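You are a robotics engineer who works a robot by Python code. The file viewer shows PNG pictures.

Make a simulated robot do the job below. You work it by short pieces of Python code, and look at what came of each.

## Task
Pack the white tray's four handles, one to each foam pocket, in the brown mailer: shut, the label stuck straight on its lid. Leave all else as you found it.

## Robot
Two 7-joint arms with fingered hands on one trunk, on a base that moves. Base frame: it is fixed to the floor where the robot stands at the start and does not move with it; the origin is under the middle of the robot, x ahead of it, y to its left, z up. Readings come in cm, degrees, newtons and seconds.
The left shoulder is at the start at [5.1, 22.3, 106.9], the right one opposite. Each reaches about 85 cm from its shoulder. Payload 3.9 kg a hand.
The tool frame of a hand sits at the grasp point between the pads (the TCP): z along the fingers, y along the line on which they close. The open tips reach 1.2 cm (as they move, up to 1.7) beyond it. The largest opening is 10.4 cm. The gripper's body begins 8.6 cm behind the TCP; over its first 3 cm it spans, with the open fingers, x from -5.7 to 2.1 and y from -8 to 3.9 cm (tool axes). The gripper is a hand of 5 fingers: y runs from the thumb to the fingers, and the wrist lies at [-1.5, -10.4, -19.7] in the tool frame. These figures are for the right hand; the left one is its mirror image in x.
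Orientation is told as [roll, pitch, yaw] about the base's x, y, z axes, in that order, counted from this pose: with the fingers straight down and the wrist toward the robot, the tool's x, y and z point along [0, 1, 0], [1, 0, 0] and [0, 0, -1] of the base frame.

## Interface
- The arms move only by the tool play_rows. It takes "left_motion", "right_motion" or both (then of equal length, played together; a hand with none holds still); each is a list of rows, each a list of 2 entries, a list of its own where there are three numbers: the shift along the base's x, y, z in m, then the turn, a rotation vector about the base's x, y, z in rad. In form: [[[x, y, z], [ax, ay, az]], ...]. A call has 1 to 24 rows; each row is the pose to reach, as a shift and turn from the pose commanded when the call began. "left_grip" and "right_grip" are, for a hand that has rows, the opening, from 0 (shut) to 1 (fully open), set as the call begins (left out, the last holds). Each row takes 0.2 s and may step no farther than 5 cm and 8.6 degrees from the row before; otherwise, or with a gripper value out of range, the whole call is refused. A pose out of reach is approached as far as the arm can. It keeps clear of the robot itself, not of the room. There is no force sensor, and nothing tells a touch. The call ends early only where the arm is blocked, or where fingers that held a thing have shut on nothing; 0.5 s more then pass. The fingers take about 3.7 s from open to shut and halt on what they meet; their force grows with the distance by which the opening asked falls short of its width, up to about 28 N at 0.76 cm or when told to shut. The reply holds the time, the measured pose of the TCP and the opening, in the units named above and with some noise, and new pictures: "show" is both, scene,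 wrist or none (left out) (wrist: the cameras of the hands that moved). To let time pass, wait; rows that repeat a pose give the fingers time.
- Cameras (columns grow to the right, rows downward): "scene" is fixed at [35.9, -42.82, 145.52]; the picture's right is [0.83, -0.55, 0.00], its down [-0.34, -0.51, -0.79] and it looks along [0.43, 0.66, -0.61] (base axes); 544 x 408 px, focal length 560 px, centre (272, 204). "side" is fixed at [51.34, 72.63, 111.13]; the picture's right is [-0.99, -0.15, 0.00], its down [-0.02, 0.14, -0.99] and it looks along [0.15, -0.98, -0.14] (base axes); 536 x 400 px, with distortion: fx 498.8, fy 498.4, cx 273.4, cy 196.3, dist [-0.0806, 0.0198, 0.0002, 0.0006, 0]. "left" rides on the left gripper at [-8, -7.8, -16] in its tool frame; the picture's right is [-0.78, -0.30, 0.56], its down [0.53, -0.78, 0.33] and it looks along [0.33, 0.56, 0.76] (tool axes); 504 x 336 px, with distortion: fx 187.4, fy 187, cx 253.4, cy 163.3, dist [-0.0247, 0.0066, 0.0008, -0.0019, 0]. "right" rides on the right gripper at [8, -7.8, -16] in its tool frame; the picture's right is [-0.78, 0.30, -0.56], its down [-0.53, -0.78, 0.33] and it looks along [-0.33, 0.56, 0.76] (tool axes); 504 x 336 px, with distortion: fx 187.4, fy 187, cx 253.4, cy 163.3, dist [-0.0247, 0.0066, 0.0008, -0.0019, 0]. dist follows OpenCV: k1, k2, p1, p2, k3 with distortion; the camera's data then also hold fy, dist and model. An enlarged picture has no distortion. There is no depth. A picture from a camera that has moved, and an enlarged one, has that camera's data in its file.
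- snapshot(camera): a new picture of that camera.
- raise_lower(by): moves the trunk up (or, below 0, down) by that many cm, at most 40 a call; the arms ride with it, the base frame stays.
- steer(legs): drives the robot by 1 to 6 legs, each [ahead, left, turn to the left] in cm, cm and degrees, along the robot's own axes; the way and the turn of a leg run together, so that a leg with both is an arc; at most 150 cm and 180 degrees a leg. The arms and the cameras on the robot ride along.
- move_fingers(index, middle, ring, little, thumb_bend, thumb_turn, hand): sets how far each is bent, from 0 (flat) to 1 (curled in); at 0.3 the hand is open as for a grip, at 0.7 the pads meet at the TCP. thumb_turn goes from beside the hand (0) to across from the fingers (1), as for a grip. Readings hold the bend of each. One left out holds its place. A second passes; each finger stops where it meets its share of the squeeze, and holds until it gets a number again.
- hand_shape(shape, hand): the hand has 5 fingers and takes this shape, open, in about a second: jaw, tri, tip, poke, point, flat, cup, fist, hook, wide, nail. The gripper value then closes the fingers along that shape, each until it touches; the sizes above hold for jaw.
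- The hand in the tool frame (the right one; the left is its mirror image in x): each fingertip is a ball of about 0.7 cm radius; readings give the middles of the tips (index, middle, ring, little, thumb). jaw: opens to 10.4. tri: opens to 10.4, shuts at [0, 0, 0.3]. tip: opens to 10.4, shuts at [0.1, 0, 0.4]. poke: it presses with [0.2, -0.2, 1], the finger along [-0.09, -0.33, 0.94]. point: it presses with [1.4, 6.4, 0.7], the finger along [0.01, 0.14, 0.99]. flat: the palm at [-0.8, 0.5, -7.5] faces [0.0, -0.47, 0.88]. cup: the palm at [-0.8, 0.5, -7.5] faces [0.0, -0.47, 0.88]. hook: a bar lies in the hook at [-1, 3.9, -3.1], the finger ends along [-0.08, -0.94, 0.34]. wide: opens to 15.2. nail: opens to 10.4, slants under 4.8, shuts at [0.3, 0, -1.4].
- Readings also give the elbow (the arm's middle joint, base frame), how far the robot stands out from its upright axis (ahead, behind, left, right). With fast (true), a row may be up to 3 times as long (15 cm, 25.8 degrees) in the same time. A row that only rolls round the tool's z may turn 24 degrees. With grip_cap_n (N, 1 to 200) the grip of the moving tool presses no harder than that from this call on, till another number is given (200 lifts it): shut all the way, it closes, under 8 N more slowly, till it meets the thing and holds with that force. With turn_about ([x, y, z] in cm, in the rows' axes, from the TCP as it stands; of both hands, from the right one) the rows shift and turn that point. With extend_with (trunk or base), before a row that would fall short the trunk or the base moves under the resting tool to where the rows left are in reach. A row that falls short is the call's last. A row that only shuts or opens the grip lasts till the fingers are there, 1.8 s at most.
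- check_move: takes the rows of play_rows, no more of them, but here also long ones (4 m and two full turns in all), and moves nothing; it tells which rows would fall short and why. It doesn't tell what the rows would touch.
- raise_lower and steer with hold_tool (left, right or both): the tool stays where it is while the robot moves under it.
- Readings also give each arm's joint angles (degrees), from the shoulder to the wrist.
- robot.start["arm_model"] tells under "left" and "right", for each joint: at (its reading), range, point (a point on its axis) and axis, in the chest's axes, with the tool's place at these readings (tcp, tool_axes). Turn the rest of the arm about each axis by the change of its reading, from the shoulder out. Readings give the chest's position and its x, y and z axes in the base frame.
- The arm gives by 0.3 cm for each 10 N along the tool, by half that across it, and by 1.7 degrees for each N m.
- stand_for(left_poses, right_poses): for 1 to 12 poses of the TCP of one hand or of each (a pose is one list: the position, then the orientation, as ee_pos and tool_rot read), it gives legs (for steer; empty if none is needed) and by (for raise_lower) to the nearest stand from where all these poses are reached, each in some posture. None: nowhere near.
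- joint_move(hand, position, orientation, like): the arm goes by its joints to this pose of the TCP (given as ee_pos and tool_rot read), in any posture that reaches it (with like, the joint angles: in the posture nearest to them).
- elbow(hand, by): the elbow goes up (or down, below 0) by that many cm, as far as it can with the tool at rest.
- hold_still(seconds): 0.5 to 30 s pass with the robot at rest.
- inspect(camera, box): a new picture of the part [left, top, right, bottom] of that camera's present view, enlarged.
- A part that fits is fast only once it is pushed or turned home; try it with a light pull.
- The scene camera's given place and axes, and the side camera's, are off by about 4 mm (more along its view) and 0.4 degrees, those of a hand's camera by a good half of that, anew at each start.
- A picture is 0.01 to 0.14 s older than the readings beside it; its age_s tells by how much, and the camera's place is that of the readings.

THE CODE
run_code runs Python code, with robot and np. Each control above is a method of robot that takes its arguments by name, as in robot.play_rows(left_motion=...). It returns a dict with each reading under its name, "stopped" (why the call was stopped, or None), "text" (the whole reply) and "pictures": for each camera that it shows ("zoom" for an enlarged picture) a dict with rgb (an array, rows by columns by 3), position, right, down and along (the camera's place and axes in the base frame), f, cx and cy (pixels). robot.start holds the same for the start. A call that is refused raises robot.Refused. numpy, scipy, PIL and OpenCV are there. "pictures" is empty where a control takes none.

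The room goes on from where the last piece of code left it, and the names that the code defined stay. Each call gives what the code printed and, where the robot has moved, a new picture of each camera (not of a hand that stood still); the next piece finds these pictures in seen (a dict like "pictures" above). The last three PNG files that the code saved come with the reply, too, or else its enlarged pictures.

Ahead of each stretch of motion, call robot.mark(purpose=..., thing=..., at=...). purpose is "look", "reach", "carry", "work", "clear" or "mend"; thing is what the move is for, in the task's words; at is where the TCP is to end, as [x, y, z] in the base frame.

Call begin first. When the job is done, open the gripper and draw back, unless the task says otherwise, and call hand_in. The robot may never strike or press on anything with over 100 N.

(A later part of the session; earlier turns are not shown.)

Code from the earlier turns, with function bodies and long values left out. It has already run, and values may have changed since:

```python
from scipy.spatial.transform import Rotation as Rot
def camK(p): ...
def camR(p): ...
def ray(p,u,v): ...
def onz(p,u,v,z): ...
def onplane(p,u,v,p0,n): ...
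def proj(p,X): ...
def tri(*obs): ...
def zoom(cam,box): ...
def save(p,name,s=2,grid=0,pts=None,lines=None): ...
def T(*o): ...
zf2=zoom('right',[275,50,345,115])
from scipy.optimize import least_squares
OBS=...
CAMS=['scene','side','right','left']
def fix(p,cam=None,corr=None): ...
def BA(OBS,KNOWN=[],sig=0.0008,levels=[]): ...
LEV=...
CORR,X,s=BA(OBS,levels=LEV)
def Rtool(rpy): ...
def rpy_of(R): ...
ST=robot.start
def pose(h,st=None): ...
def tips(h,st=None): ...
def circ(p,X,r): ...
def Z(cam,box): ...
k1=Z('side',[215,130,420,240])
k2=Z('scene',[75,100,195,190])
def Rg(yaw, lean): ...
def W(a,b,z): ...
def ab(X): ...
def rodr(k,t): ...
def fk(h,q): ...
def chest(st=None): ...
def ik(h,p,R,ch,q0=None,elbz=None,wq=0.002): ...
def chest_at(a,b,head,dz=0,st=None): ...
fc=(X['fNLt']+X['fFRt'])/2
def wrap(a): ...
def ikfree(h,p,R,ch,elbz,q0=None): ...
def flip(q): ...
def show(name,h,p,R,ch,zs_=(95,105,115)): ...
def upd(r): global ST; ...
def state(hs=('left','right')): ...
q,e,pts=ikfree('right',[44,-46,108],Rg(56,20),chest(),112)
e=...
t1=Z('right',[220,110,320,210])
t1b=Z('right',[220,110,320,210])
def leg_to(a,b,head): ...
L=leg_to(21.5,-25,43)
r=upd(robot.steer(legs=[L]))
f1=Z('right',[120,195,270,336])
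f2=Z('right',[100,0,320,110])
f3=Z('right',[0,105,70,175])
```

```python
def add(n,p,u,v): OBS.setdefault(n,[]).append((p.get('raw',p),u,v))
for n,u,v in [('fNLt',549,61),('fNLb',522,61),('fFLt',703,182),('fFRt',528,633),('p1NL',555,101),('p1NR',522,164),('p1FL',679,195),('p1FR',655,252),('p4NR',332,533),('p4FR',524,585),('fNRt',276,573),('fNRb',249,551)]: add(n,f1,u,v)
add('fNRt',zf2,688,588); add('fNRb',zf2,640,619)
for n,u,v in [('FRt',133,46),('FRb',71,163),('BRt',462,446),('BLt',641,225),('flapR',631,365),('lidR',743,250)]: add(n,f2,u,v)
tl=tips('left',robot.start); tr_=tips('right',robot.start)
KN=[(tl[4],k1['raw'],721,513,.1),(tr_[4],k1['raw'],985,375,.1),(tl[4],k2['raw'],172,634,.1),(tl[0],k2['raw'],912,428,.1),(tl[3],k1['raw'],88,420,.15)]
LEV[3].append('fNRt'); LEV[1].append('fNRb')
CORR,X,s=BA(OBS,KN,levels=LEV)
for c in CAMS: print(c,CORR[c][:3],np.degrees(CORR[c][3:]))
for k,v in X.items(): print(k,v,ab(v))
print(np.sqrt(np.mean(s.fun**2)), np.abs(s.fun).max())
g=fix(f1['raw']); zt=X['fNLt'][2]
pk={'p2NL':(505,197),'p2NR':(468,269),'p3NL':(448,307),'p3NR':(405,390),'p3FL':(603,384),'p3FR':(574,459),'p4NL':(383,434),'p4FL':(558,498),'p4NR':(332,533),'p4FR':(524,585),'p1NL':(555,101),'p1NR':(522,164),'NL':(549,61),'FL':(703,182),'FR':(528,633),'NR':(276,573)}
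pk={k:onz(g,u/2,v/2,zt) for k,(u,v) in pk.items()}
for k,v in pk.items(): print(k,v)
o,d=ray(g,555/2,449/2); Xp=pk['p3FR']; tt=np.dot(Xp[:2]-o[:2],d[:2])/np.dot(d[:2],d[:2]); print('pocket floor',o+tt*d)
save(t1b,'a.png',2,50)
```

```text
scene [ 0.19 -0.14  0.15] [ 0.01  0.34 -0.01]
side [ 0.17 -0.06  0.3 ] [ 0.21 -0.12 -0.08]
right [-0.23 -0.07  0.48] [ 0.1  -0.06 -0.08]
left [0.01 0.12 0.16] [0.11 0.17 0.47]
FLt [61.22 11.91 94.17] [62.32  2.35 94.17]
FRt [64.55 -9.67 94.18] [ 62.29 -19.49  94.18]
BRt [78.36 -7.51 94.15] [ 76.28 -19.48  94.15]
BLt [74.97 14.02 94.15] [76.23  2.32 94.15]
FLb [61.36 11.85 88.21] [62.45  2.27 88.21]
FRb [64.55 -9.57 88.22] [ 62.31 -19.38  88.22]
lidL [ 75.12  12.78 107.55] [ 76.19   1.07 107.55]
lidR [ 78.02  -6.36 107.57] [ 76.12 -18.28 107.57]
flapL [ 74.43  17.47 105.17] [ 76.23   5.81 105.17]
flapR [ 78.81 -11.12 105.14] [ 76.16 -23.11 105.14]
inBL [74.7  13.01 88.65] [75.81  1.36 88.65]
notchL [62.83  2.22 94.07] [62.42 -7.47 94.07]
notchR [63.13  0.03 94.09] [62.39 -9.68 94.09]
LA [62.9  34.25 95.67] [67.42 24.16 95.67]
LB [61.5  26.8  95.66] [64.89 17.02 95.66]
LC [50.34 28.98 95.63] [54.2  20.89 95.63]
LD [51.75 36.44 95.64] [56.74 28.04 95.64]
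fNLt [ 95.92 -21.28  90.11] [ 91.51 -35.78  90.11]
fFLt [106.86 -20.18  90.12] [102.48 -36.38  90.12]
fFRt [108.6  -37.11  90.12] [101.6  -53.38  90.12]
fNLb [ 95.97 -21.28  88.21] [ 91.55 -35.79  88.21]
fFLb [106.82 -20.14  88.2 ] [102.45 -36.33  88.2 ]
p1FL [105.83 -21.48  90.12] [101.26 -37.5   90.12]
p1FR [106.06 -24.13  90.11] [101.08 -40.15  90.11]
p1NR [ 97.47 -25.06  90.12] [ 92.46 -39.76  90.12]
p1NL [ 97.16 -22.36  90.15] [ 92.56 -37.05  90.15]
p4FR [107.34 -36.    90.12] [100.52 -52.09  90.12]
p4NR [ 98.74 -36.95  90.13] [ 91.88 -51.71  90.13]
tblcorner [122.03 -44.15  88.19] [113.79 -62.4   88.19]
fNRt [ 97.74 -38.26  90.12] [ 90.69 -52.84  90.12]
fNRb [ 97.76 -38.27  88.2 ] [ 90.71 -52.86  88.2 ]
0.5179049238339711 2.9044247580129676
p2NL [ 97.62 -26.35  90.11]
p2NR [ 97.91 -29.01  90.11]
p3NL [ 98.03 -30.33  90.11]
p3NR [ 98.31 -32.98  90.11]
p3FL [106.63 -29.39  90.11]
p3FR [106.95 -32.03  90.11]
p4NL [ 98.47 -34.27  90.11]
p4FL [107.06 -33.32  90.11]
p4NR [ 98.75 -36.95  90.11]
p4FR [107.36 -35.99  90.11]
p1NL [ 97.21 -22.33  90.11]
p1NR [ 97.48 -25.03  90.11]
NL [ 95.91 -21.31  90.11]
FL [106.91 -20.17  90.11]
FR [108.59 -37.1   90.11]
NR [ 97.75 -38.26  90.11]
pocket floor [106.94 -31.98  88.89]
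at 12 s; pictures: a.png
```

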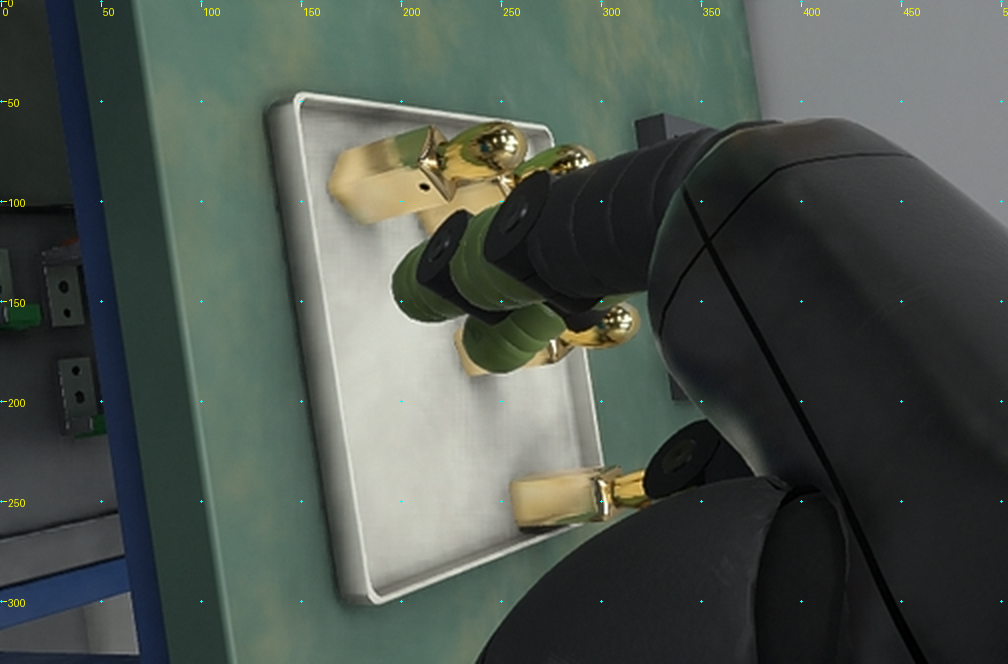

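```python
from scipy.interpolate import PchipInterpolator
CMD={h:pose(h) for h in ('left','right')}
def sync(*hs):
    for h in hs or ('left','right'): CMD[h]=pose(h)
def plan(paths,v=3.5,w=7.0,nmin=2,ease=True):
    # paths: hand -> list of (pos,R), same count; returns hand -> list of (pos,R) per row
    hs=list(paths); n=len(paths[hs[0]]); Y={}
    for h in hs:
        p0,Rs=CMD[h]; y=[np.zeros(6)]
        for p,R in paths[h]:
            rv=Rot.from_matrix(R@Rs.T).as_rotvec(); a=np.linalg.norm(rv)
            if a>1e-6:
                alt=rv*(a-2*np.pi)/a
                if np.linalg.norm(alt-y[-1][3:])<np.linalg.norm(rv-y[-1][3:]): rv=alt
            y.append(np.r_[np.array(p)-p0,rv])
        Y[h]=np.array(y)
    def cost(y):
        r=Rot.from_rotvec(y[:,3:]); an=np.degrees((r[1:]*r[:-1].inv()).magnitude())
        return np.maximum(np.linalg.norm(np.diff(y[:,:3],axis=0),axis=1)/v,an/w)
    t=np.r_[0,np.cumsum(np.max([cost(Y[h]) for h in hs],axis=0)+1e-3)]
    f={h:PchipInterpolator(t,Y[h]) for h in hs}
    td=np.linspace(0,t[-1],400); sd=np.r_[0,np.cumsum(np.max([cost(f[h](td)) for h in hs],axis=0)+1e-9)]
    N=nmin
    while True:
        k=np.arange(N); wt=np.minimum(1,np.minimum(0.55+0.45*k,0.35+0.35*(N-1-k))) if ease else np.ones(N)
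        if wt.sum()>=sd[-1]: break
        N+=1
    tt=np.interp(np.cumsum(wt)/wt.sum()*sd[-1],sd,td)
    return {h:[(CMD[h][0]+y[:3],Rot.from_rotvec(y[3:]).as_matrix()@CMD[h][1]) for y in f[h](tt)] for h in hs}
def rows_of(h,seq):
    p0,Rs=CMD[h]
    return [[((p-p0)/100).tolist(),Rot.from_matrix(R@Rs.T).as_rotvec().tolist()] for p,R in seq]
def play(pl,lg=None,rg=None,**kw):
    N=len(next(iter(pl.values()))); r=None
    for i in range(0,N,24):
        a=dict(kw)
        for h in pl: a[h+'_motion']=rows_of(h,pl[h][i:i+24])
        if i==0:
            if lg is not None: a['left_grip']=float(lg)
            if rg is not None: a['right_grip']=float(rg)
        r=upd(robot.play_rows(**a))
        for h in pl: CMD[h]=pl[h][i:i+24][-1]
        bad=False
        for h in pl:
            p,R=pose(h); e=p-CMD[h][0]; er=np.degrees(Rot.from_matrix(R@CMD[h][1].T).as_rotvec())
            print(h,'rows',len(pl[h][i:i+24]),'err ab',ab(e),'deg',ab(er),'open',ST[h+'_opening'])
            if np.linalg.norm(e)>1.5 or np.linalg.norm(er)>6: bad=True
        if r.get('stopped') or bad:
            print(r['text']); raise RuntimeError('move fell short')
    return r
def go(left=None,right=None,lg=None,rg=None,v=3.5,w=7.0,nmin=2,check=False,hold=0,**kw):
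    pl=plan({h:p for h,p in (('left',left),('right',right)) if p is not None},v,w,nmin)
    for h in pl: pl[h]+= [pl[h][-1]]*hold
    if check:
        N=len(next(iter(pl.values()))); idx=np.unique(np.linspace(0,N-1,min(N,24)).round().astype(int))
        print(N,'rows;',robot.check_move(**{h+'_motion':rows_of(h,[pl[h][i] for i in idx]) for h in pl})['text']); return pl
    return play(pl,lg,rg,**kw)
def grip(h,g,n=1,**kw):
    return play({h:[CMD[h]]*n},**{h[0]+'g':g},**kw)
def mark(purpose,thing,at): robot.mark(purpose=purpose,thing=thing,at=[round(float(x),1) for x in at])
FC=np.array([102.29,-29.2,90.11]); RF=Rg(96.1,8)
go(right=[(FC+[0,0,3.0],RF),(FC+[0,0,.3],RF)],check=True)
```

```text
9 rows; every row is in reach
right fingertips at the last pose, as now bent (base frame): [[100.8, -23.6, 89.9], [102.5, -23.3, 90.0], [103.9, -29.8, 96.1], [104.9, -29.8, 97.0], [102.8, -35.2, 90.1]]
at 12 s; pictures: scene, side
```

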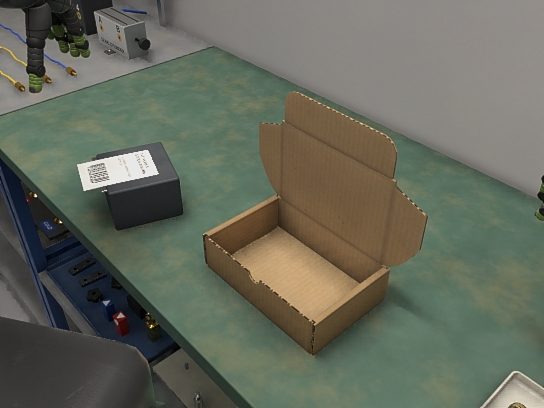

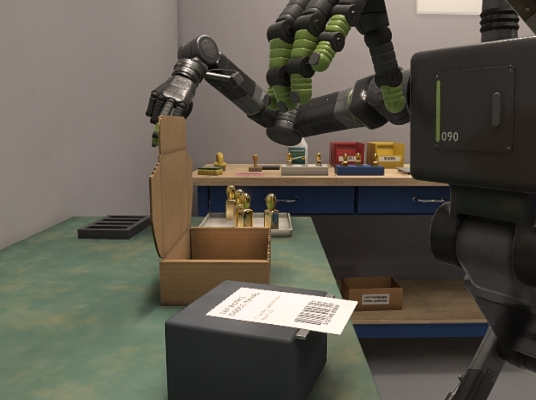

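```python
mark('reach','foam',FC)
go(right=[(FC+[-.3,0,3.2],RF)],rg=0.21,v=2.2)
state(['right']); print(ST['right_fingertips']); print(tips('right'))
def rect(c,yaw,lx,ly):
    Rz=Rot.from_euler('z',yaw,degrees=True).as_matrix()
    return np.array([c+Rz@[sx*lx/2,sy*ly/2,0] for sx,sy in [(-1,-1),(1,-1),(1,1),(-1,1),(-1,-1)]])
def foamlines(c,yaw):
    Rz=Rot.from_euler('z',yaw,degrees=True).as_matrix()
    return [rect(c,yaw,11,17.05)]+[rect(c+Rz@[0,k,0],yaw,8.66,2.67) for k in (6,2,-2,-6)]
f4=Z('right',[130,90,340,290]); save(f4,'a.png',2,50,lines=foamlines(FC,6.1)+[circ(f4,t,.7) for t in tips('right')[[0,1,4]]])
f5=Z('side',[70,180,165,250]); save(f5,'b.png',2,50,lines=foamlines(FC,6.1)+[circ(f5,t,.7) for t in tips('right')[[0,1,4]]])
```

```text
right rows 11 err ab [-0.13  0.11 -0.15] deg [ 0.19 -0.21 -0.1 ] open 2.16
right tcp [101.84, -29.11, 93.16] ab [ 96.15 -44.43  93.16] rot [-8.2, -0.2, 96.0] open 2.16 q [56.0, 57.0, -18.4, 44.7, 83.4, -88.2, -82.0] elbow ab [ 64.02 -55.94 108.26]
t 15.0 base [25.04, -21.43, 42.9] chest [23.9, -22.65, 117.67] [0.7331, 0.679, -0.0389]
[[0.91, 1.78, 0.38], [-0.94, 1.8, 0.38], [-2.47, -0.66, -5.52], [-3.54, -0.81, -6.14], [0.01, -1.9, 0.43]]
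[[100.81 -27.43  92.66]
 [102.63 -27.22  92.92]
 [103.56 -29.61  98.97]
 [104.54 -29.66  99.74]
 [102.09 -30.99  92.73]]
at 15 s; pictures: scene, right, side, a.png, b.png
```

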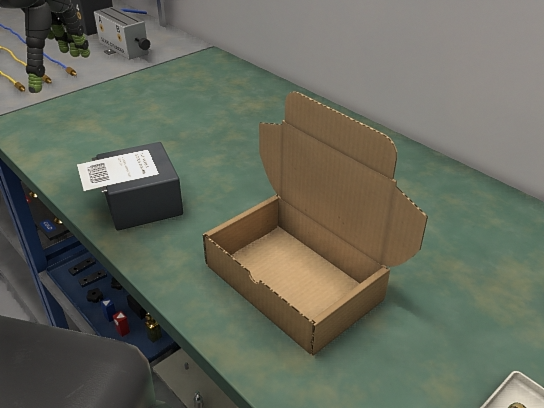

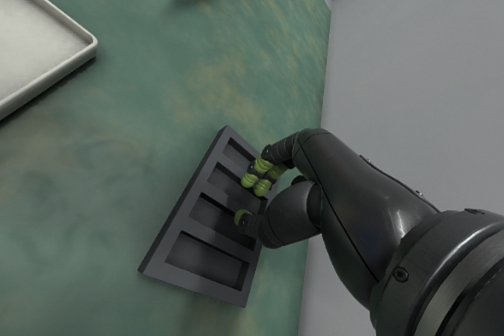

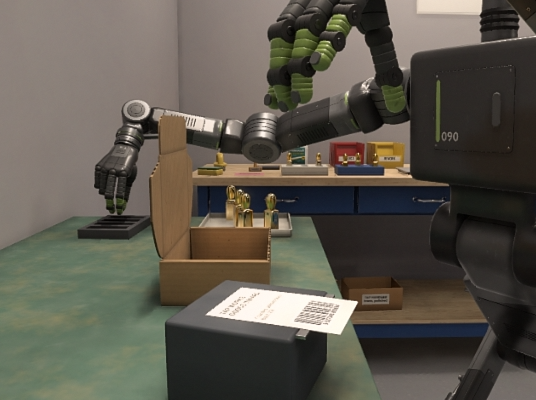

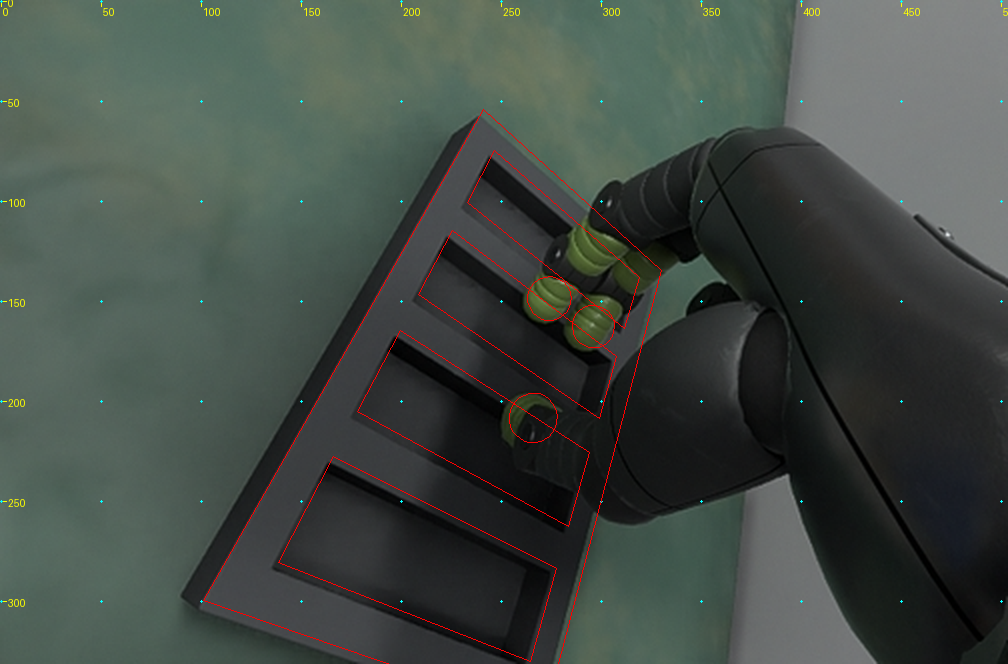

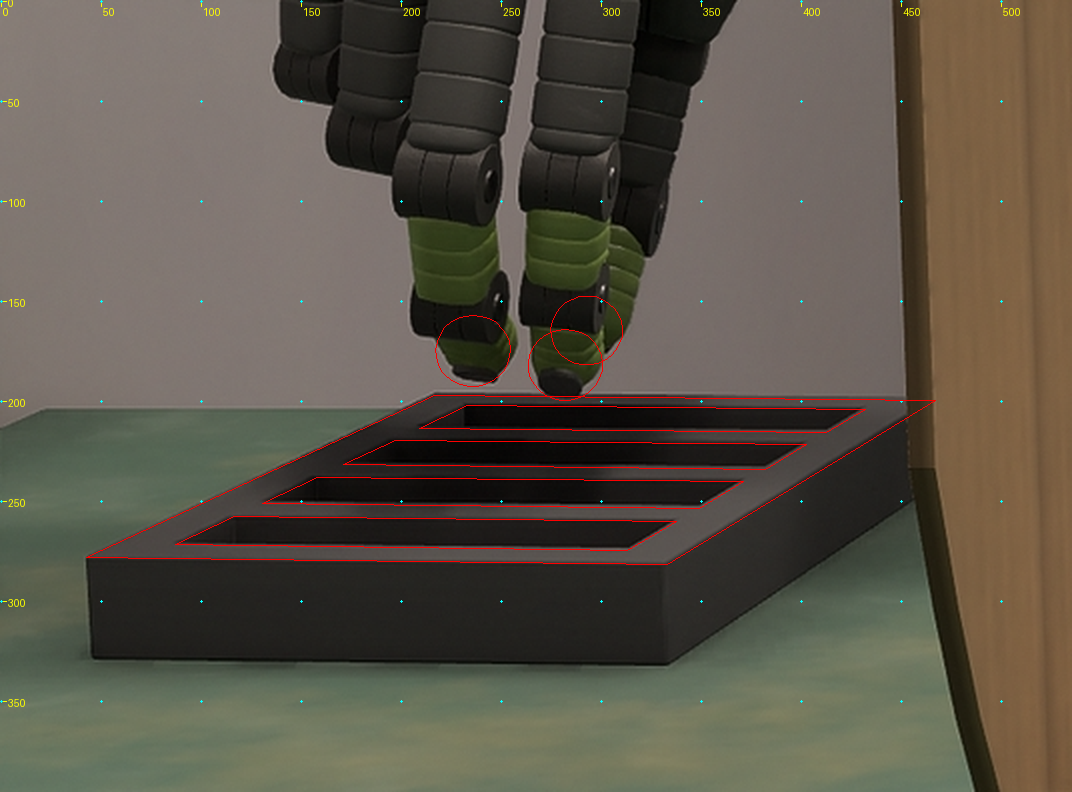

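```python
def totool(h,Xw):
    p,R=pose(h); return (np.array(Xw)-p)@R
for n,a,b in [('DIP',(605,320),(558,254)),('PIP',(637,182),(610,203))]:
    Xw,e=T((f5,*a),(f4,*b)); print(n,totool('right',Xw),e)
f6=Z('right',[215,135,315,245]); save(f6,'a.png',2,50,lines=[circ(f6,t,.7) for t in tips('right')[[0,1,4]]])
for n,uv in [('DIP',(162,422)),('PIP',(212,300)),('thIP',(684,401))]:
    pass
p0,R0l=pose('left',robot.start); g=fix(k2['raw'])
for n,uv,xx in [('DIP',(888,375),-1.4),('PIP',(830,262),-1.5),('thIP',(205,536),-.9)]:
    print(n,(onplane(g,uv[0]/2,uv[1]/2,p0+R0l[:,0]*xx,R0l[:,0])-p0)@R0l)
```

```text
DIP [ 1.78  2.51 -0.82] [0.1, 0.1]
PIP [ 2.19  2.84 -3.72] [0.15, 0.15]
DIP [-1.4   5.19 -1.25]
PIP [-1.5   4.44 -3.53]
thIP [-0.9  -5.38 -1.81]
at 15 s; pictures: a.png
```

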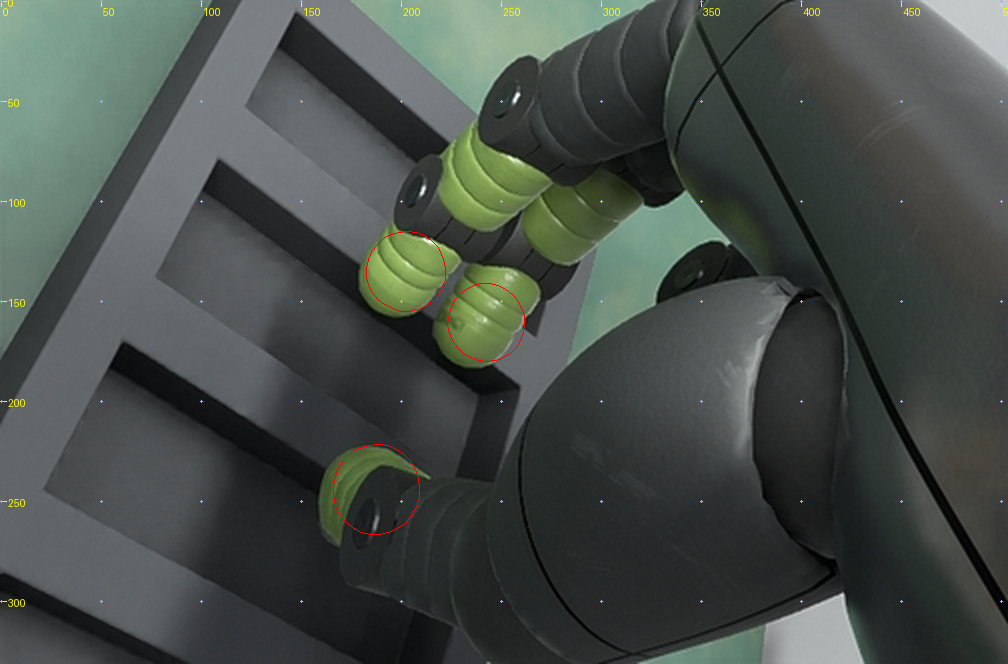

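```python
sync('right')
go(right=[(np.array([102.25,-29.35,90.2]),RF)],v=1.5)
grip('right',0.0,grip_cap_n=10)
state(['right']); print(ST['right_fingertips']); print(tips('right'))
mark('carry','foam',W(69.5,-8.6,90.6))
go(right=[(CMD['right'][0]+[-.5,0,5],RF)],v=2)
print(ST['right_fingertips'])
pf=pose('right')[0]
f4=Z('right',[110,80,340,290]); save(f4,'a.png',2,50,lines=foamlines(pf-[0,0,.1],6.1))
f5=Z('side',[70,170,165,245]); save(f5,'b.png',2,50,lines=foamlines(pf-[0,0,.1],6.1))
```

```text
right rows 4 err ab [-0.01 -0.09  0.04] deg [-0.19  0.11 -0.1 ] open 2.16
right rows 1 err ab [-0.01 -0.11  0.02] deg [-0.19  0.11 -0.1 ] open 0.85
right tcp [102.26, -29.46, 90.22] ab [ 96.51 -44.84  90.22] rot [-7.9, 0.2, 96.0] open 0.85 q [55.9, 55.1, -18.8, 39.6, 82.4, -86.2, -86.1] elbow ab [ 64.33 -55.31 107.91]
t 17.4 base [25.04, -21.43, 42.9] chest [23.91, -22.64, 117.67] [0.7331, 0.679, -0.039]
[[0.85, 1.08, 0.41], [-0.9, 1.12, 0.41], [-2.5, -0.65, -5.98], [-3.57, -0.76, -6.65], [0.0, -1.18, 0.32]]
[[101.37 -28.47  89.69]
 [103.09 -28.25  89.93]
 [103.97 -29.91  96.49]
 [104.94 -29.92  97.3 ]
 [102.43 -30.63  89.91]]
right rows 4 err ab [ 0.02 -0.19 -0.02] deg [-0.19  0.11 -0.1 ] open 0.85
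[[0.85, 1.08, 0.41], [-0.9, 1.12, 0.41], [-2.54, -0.45, -6.58], [-3.65, -0.62, -7.02], [0.0, -1.18, 0.32]]
at 19 s; pictures: scene, right, side, a.png, b.png
```

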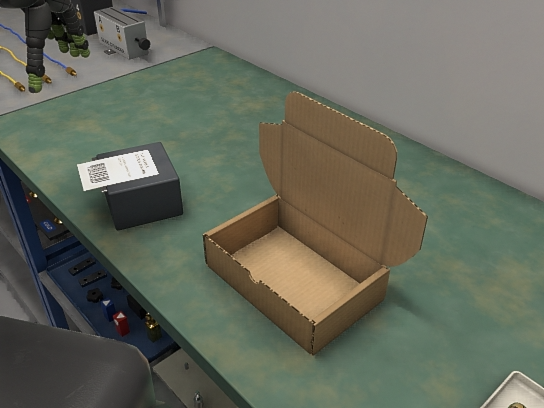

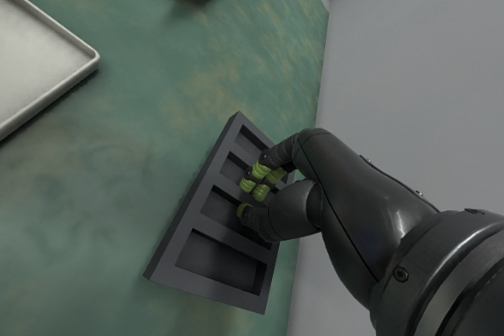

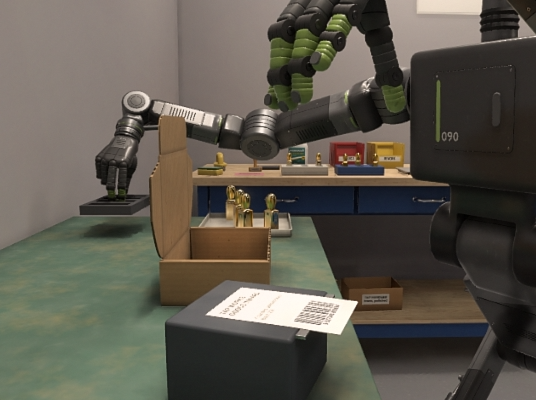

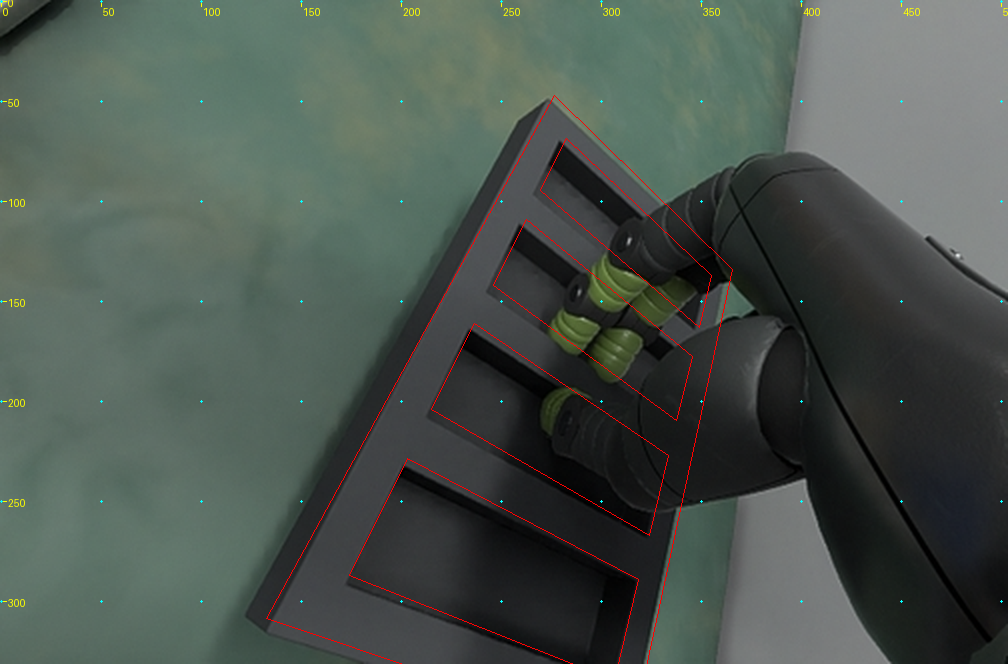

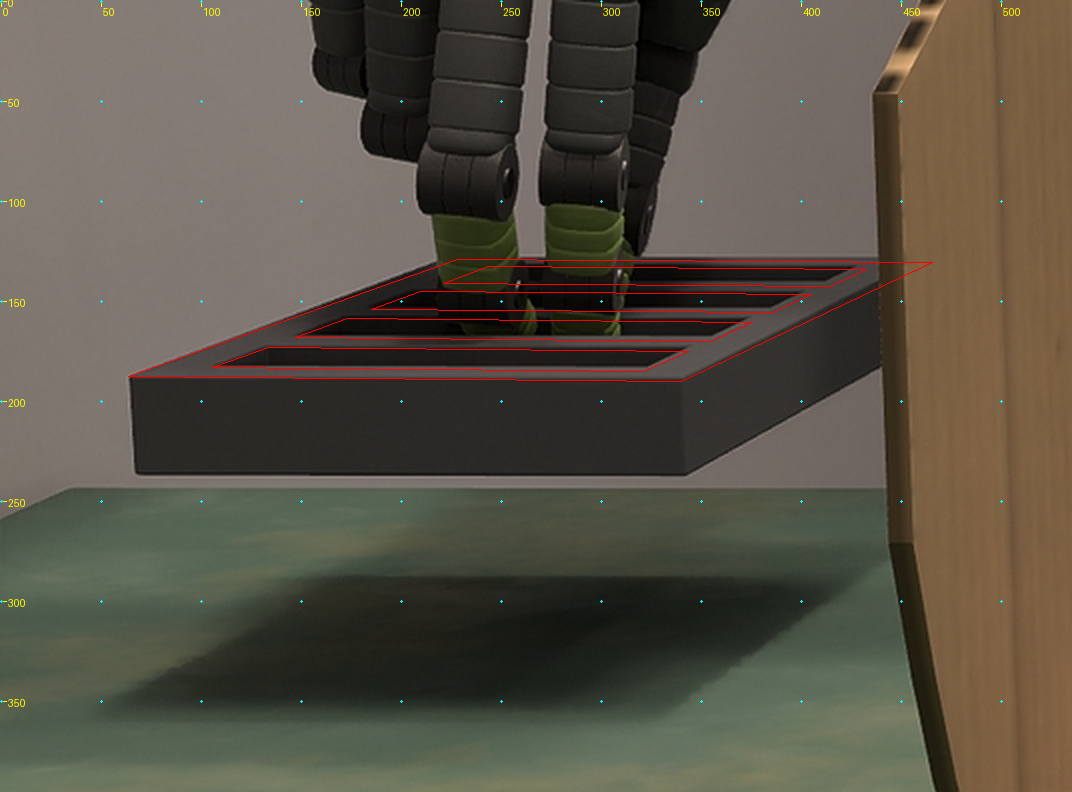

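```python
RF2=Rg(98.85,8)
go(right=[(W(92,-44,101),RF),(W(68,-39,103),RF2)],v=3)
state(['right'])
L=leg_to(12,-9,8.85); print(L)
r=upd(robot.steer(legs=[L],hold_tool='right')); state(); sync()
g1=Z('right',[60,150,260,336]); save(g1,'a.png',2,50)
```

```text
right rows 13 err ab [-0.02 -0.3  -0.03] deg [-0.4   0.   -0.25] open 0.85
right tcp [73.22, -28.37, 102.97] ab [ 67.98 -39.3  102.97] rot [-8.0, 0.4, 98.6] open 0.85 q [-6.3, 61.6, 41.5, 126.4, 96.9, -96.0, -31.6] elbow ab [ 51.55 -67.29 103.07]
t 22.1 base [25.04, -21.43, 42.9] chest [23.9, -22.75, 117.87] [0.7331, 0.6791, -0.0372]
[-4.402928638128609, 18.359208365700763, -34.05]
left tcp [55.7, 31.8, 113.33] ab [ 59.93  22.85 113.33] rot [0.2, -0.1, 35.2] open 10.37 q [75.3, 28.4, -31.7, 91.9, 42.2, -108.7, 30.2] elbow ab [ 29.87  24.74 110.72]
right tcp [73.35, -28.22, 102.82] ab [ 68.14 -39.17 102.82] rot [-7.7, 0.1, 98.8] open 0.85 q [6.2, 75.8, 16.7, 114.1, 103.8, -82.0, -41.9] elbow ab [ 46.51 -68.47 110.29]
t 24.0 base [21.82, -18.79, 35.2] chest [20.44, -19.99, 117.92] [0.8166, 0.5759, -0.0376]
at 24 s; pictures: scene, right, left, side, a.png
```

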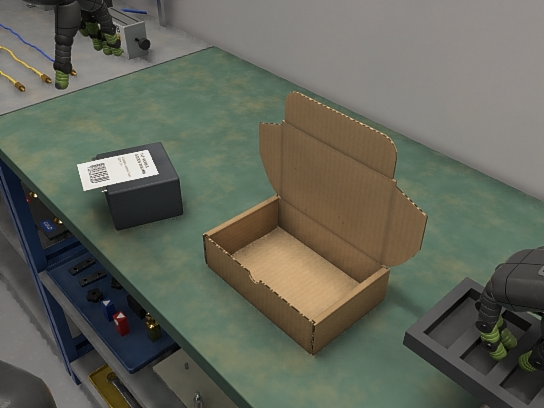

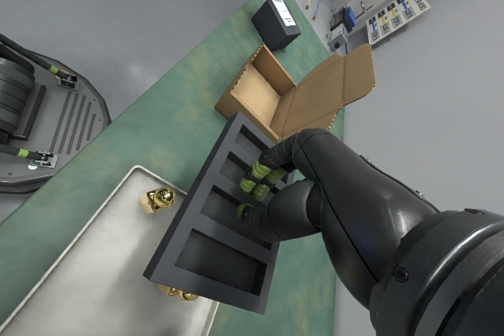

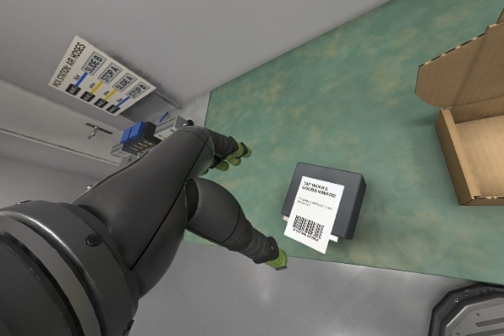

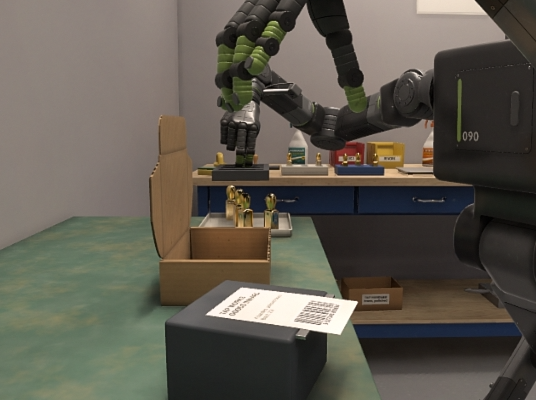

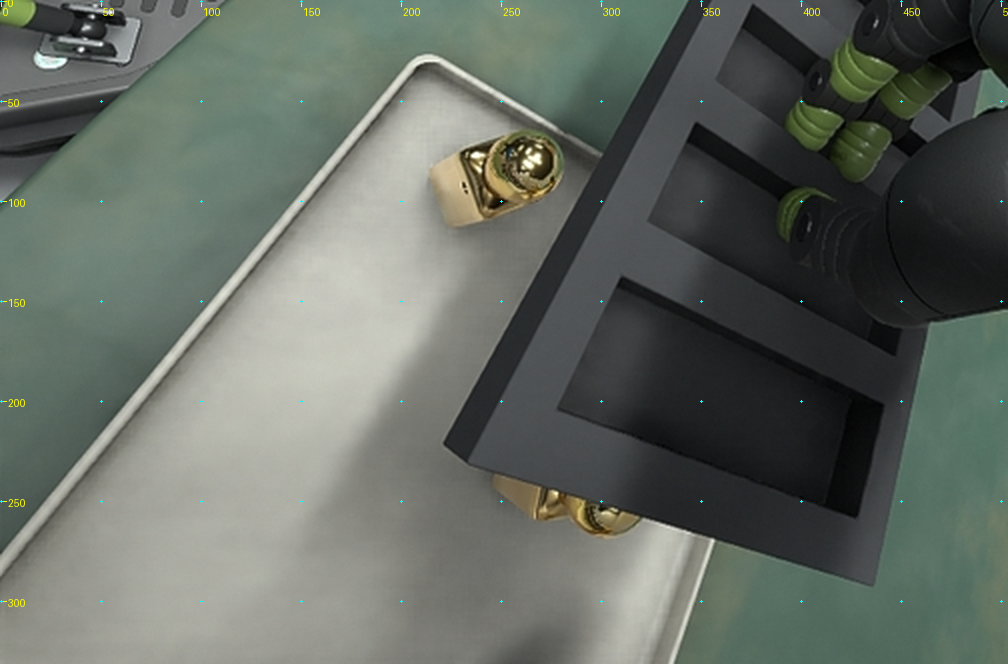

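```python
print(r['text'][:600]); print({k:r[k] for k in r if k not in robot.start})
g2=Z('right',[125,175,190,230]); save(g2,'a.png',2,50)
```

```text
time_s: 24.0
left_ee_pos: [55.7, 31.8, 113.33]
left_tool_rot: [0.2, -0.1, 35.2]
left_opening: 10.37
left_shape: jaw
left_bend: [0.3, 0.3, 0.3, 0.3, 0.3, 0.97]
left_fingertips: [[-0.61, 5.83, 0.3], [1.1, 5.89, 0.38], [2.83, 6.0, -0.06], [4.26, 5.72, -1.85], [0.03, -5.91, 0.23]]
left_joint angles: [75.3, 28.4, -31.7, 91.9, 42.2, -108.7, 30.2]
left_elbow: [25.71, 29.04, 110.72]
right_ee_pos: [73.35, -28.22, 102.82]
right_tool_rot: [-7.7, 0.1, 98.8]
right_opening: 0.85
right_shape: tri
right_bend: [0.67, 0.67, 1.0, 1.0, 0.67, 1.0]
right_fingertips: [[0.85, 1.08, 0.41], [-0.9, 1.12, 0.41], [-2.54, 
{'cut short': 'leg 1'}
at 24 s; pictures: a.png
```

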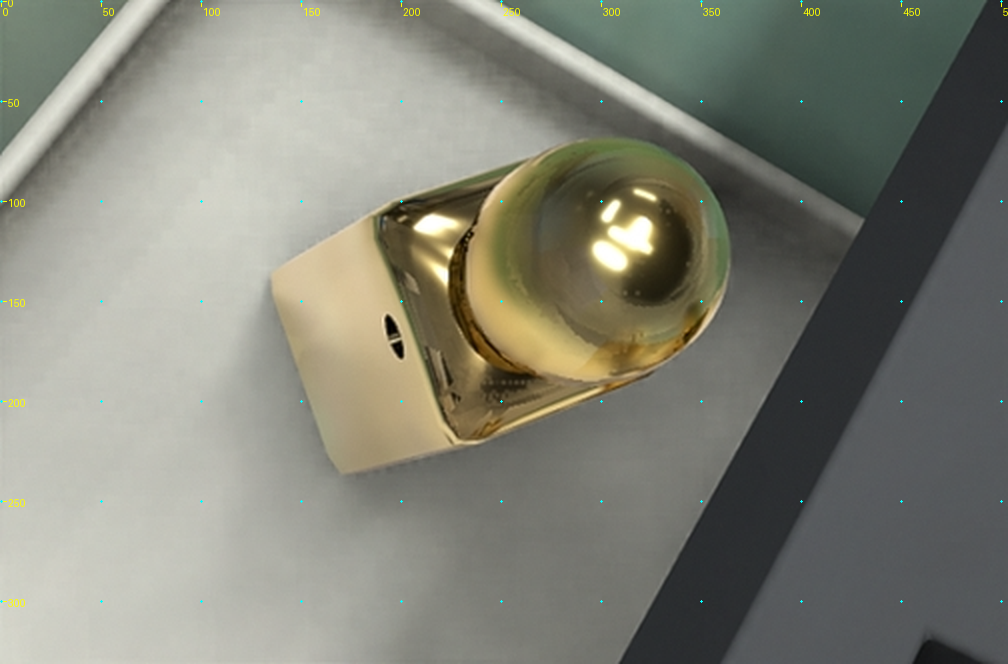

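```python
print(r['text'][-260:])
L=leg_to(12,-9,8.85); print(L)
r=upd(robot.steer(legs=[L])); state(); sync()
g3=Z('right',[130,60,340,270])
BC=W(69.45,-8.58,0)
go(right=[(W(61,-24,100.5),RF2),(W(68.8,-8.58,97.8),RF2),(W(69.4,-8.58,90.6),RF2)],check=True)
```

```text
left (down, up): [-29.3, 9.9]
robot x, y, heading: [21.82, -18.79, 35.2]
stands out: [64.4, 37.2, 44.6, 61.3]
chest position: [20.44, -19.99, 117.92]
chest axes: [[0.8166, 0.5759, -0.0376], [-0.5763, 0.8173, 0.0014], [0.0316, 0.0205, 0.9993]]
cut short: leg 1
[-3.5797812956031407, 14.228293093559598, -26.35]
left tcp [66.21, 22.78, 113.31] ab [ 68.93  12.32 113.31] rot [0.1, -0.1, 8.1] open 10.37 q [75.2, 28.5, -31.7, 91.9, 42.2, -108.7, 30.2] elbow ab [ 42.96  27.64 110.72]
right tcp [54.83, -38.61, 102.93] ab [ 48.24 -46.59 102.93] rot [-7.7, 0.2, 71.7] open 0.79 q [6.2, 75.8, 16.7, 114.2, 103.8, -82.0, -41.9] elbow ab [ 15.98 -63.21 110.4 ]
t 26.3 base [13.1, -7.14, 8.3] chest [11.37, -7.38, 117.72] [0.9892, 0.1418, -0.0374]
16 rows; every row is in reach
right fingertips at the last pose, as now bent (base frame): [[68.9, 3.1, 90.1], [70.6, 3.3, 90.3], [71.4, 1.9, 97.4], [72.5, 1.9, 98.1], [70.0, 0.9, 90.3]]
at 26 s; pictures: scene, right, left, side, 060_zoom.png
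```

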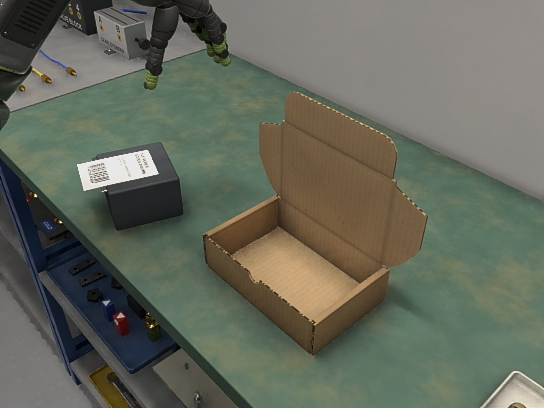

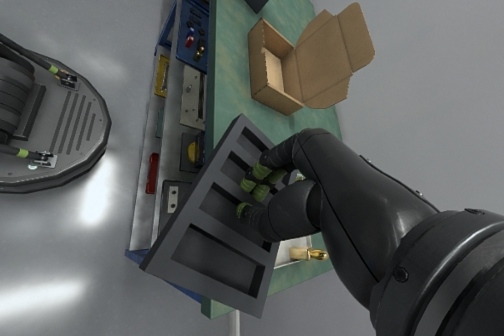

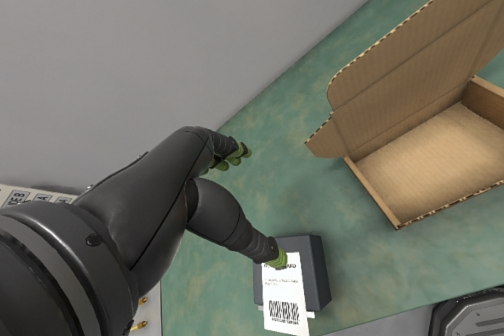

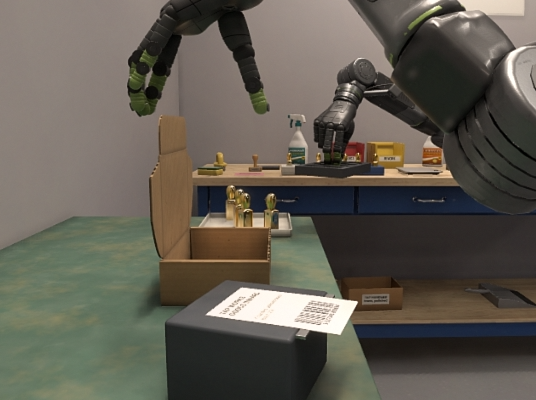

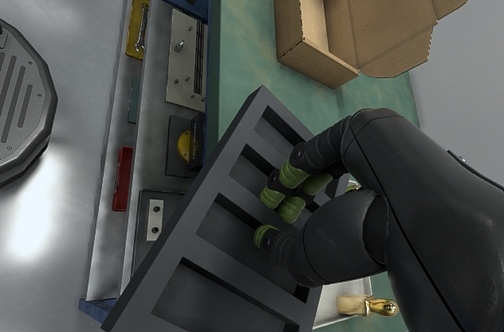

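```python
go(right=[(W(61,-24,101),RF2),(W(68.6,-8.58,98.3),RF2)],v=3)
state(['right']); print(ST['right_fingertips'])
f4=Z('right',[120,100,320,330]); save(f4,'a.png',2,50)
f5=Z('side',[140,180,300,290]); save(f5,'b.png',2,50)
f6=Z('scene',[190,170,410,360]); save(f6,'c.png',2,50)
```

```text
right rows 16 err ab [-0.16 -0.14  0.03] deg [-0.   -0.1  -0.15] open 0.8
right tcp [68.97, 1.91, 98.33] ab [68.44 -8.72 98.33] rot [-8.1, 0.0, 98.7] open 0.8 q [70.1, 10.4, -46.4, 68.3, 74.7, -83.7, -48.7] elbow ab [ 44.63 -36.3  106.7 ]
t 30.6 base [13.1, -7.13, 8.3] chest [11.54, -7.1, 117.87] [0.9891, 0.1418, -0.0389]
[[0.87, 1.1, 0.4], [-0.9, 1.12, 0.41], [-2.54, -0.45, -6.58], [-3.65, -0.62, -7.02], [-0.01, -1.12, 0.36]]
at 31 s; pictures: scene, right, side, a.png, b.png, c.png
```

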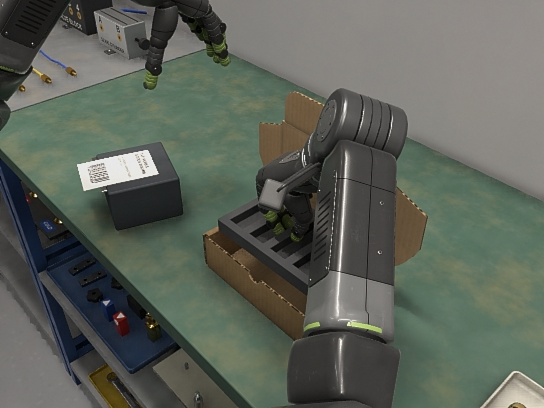

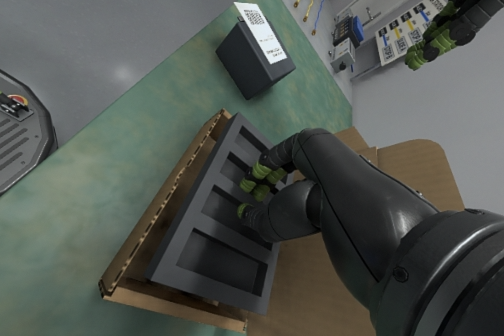

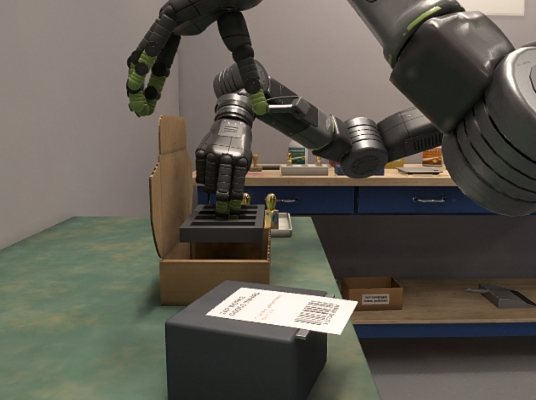

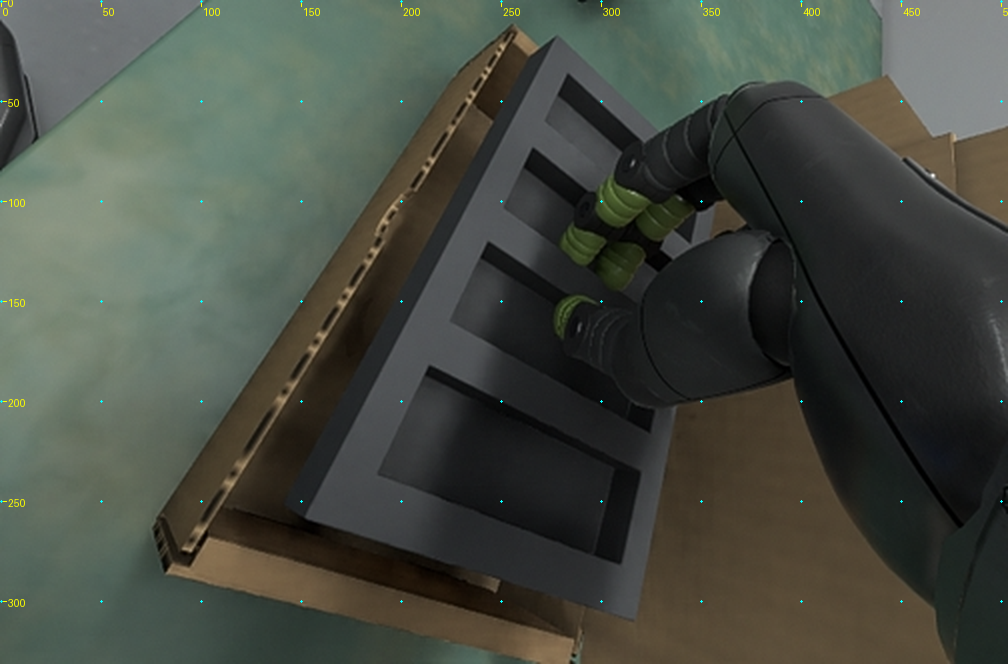

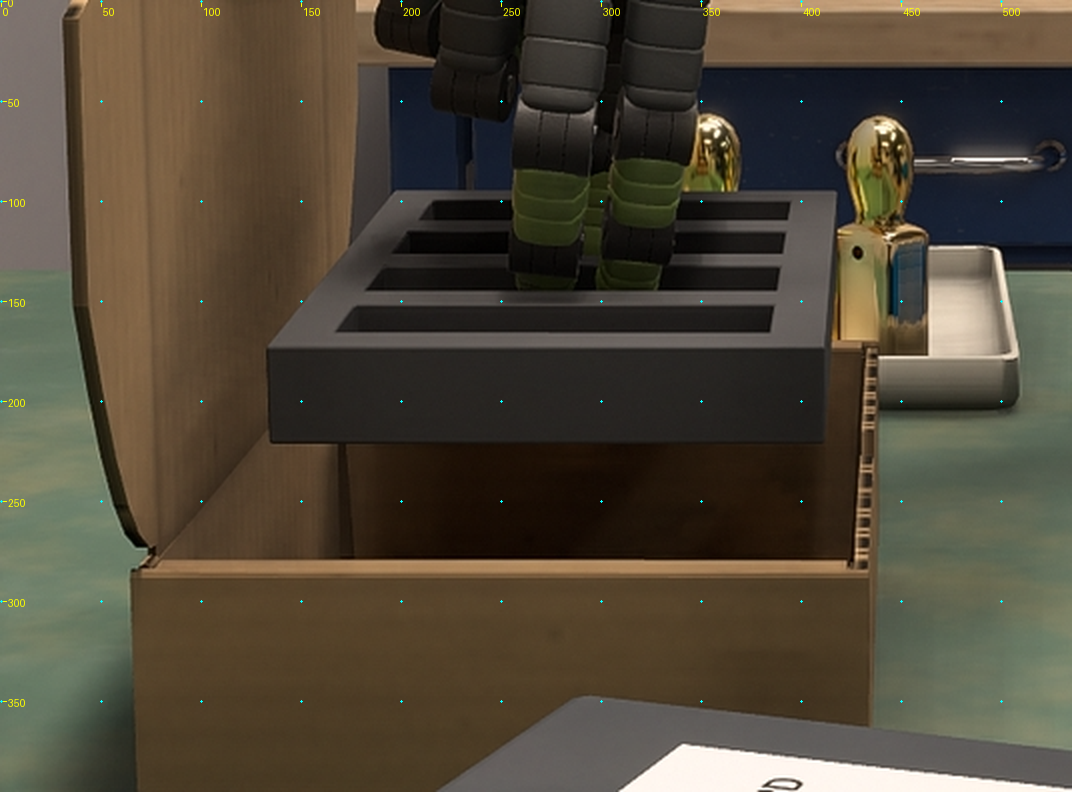

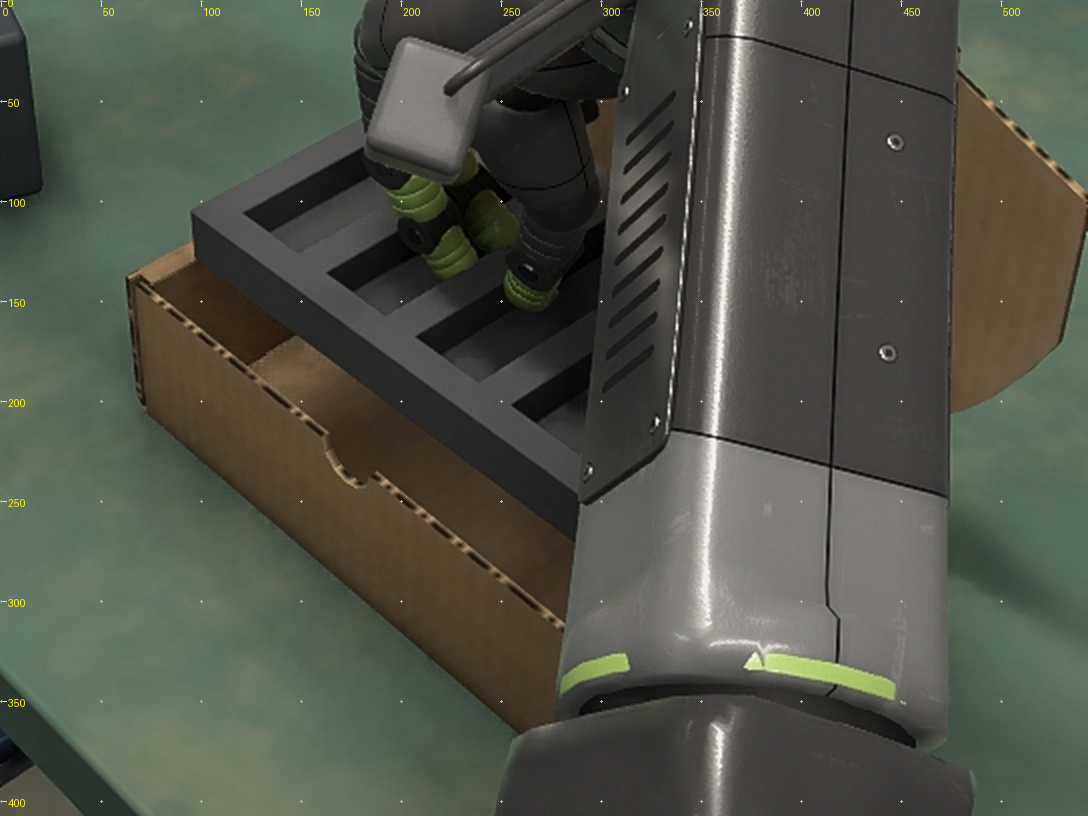

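```python
def fitpose(obs,p0,yaw0=8.85,flat=False):
    def res(x):
        R=Rot.from_euler('xyz',x[3:],degrees=True).as_matrix(); r=[]
        for Xl,p,u,v in obs:
            o,d=ray(p,u/2,v/2); r+=list(np.cross(x[:3]+R@Xl-o,d))
        if flat: r+=[x[3]*5,x[4]*5]
        return np.array(r)
    s=least_squares(res,np.r_[p0,0,0,yaw0]); return s.x,np.linalg.norm(s.fun[:3*len(obs)].reshape(-1,3),axis=1)
NL,FL,FR,NR=[np.array(v) for v in ([-5.5,8.53,0],[5.5,8.53,0],[5.5,-8.53,0],[-5.5,-8.53,0])]
x,e=fitpose([(NL,f4,558,36),(NR,f4,307,516),(FR,f4,637,620),(NL,f5,828,349),(FL,f5,267,346),(NR,f5,836,191),(FR,f5,396,190),(NL,f6,191,211)],pose('right')[0])
print(ab(x[:3]),x[3:],e)
for n,uv in [('FLt',(513,24)),('FRt',(165,573))]: print(n,ab(onz(f4,uv[0]/2,uv[1]/2,94.16)),ab(X[n]))
print('inner R',ab(onz(f4,207/2,534/2,94.16)),ab(onz(f4,575/2,637/2,94.16)))
```

```text
[68.67 -8.83 98.16] [-1.31  0.01  8.98] [0.1  0.03 0.11 0.03 0.03 0.12 0.06 0.09]
FLt [62.22  2.12 94.16] [62.32  2.35 94.17]
FRt [ 62.13 -19.56  94.16] [ 62.29 -19.49  94.18]
inner R [ 62.5  -18.65  94.16] [ 75.66 -18.67  94.16]
at 31 s; pictures: none, as the robot has not moved
```

```python
go(right=[(W(69.45,-8.38,96.2),RF2),(W(69.55,-8.38,90.6),RF2)],v=1.6)
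mark('clear','foam',W(67,-9,98))
grip('right',0.21)
print(ST['right_fingertips'])
go(right=[(W(69.3,-8.4,94),RF2),(W(66,-12,99.5),Rg(98.85,20))],v=2.5)
state(['right'])
f4=Z('right',[130,90,330,290]); save(f4,'a.png',2,50,lines=foamlines(W(69.62,-8.62,90.4),8.9))
f6=Z('scene',[190,170,410,360]); save(f6,'c.png',2,50,lines=foamlines(W(69.62,-8.62,90.4),8.9))
```

```text
right rows 7 err ab [-0.22 -0.11  0.  ] deg [-0.   -0.1  -0.15] open 0.86
right rows 1 err ab [-0.2  -0.12  0.05] deg [-0.   -0.1  -0.15] open 2.0
[[0.9, 1.75, 0.4], [-0.96, 1.71, 0.44], [-2.41, -0.54, -5.89], [-3.6, -0.8, -6.24], [0.02, -1.79, 0.31]]
right rows 6 err ab [-0.23 -0.22 -0.03] deg [-0.1  -0.3  -0.25] open 2.01
right tcp [66.87, -1.96, 99.47] ab [ 65.77 -12.22  99.47] rot [-20.3, 0.1, 98.6] open 2.01 q [64.2, 21.1, -45.8, 90.6, 69.9, -79.7, -44.6] elbow ab [ 41.95 -41.76 104.61]
t 35.6 base [13.1, -7.13, 8.3] chest [11.51, -7.15, 117.83] [0.9891, 0.1418, -0.0389]
at 36 s; pictures: scene, right, side, a.png, c.png
```

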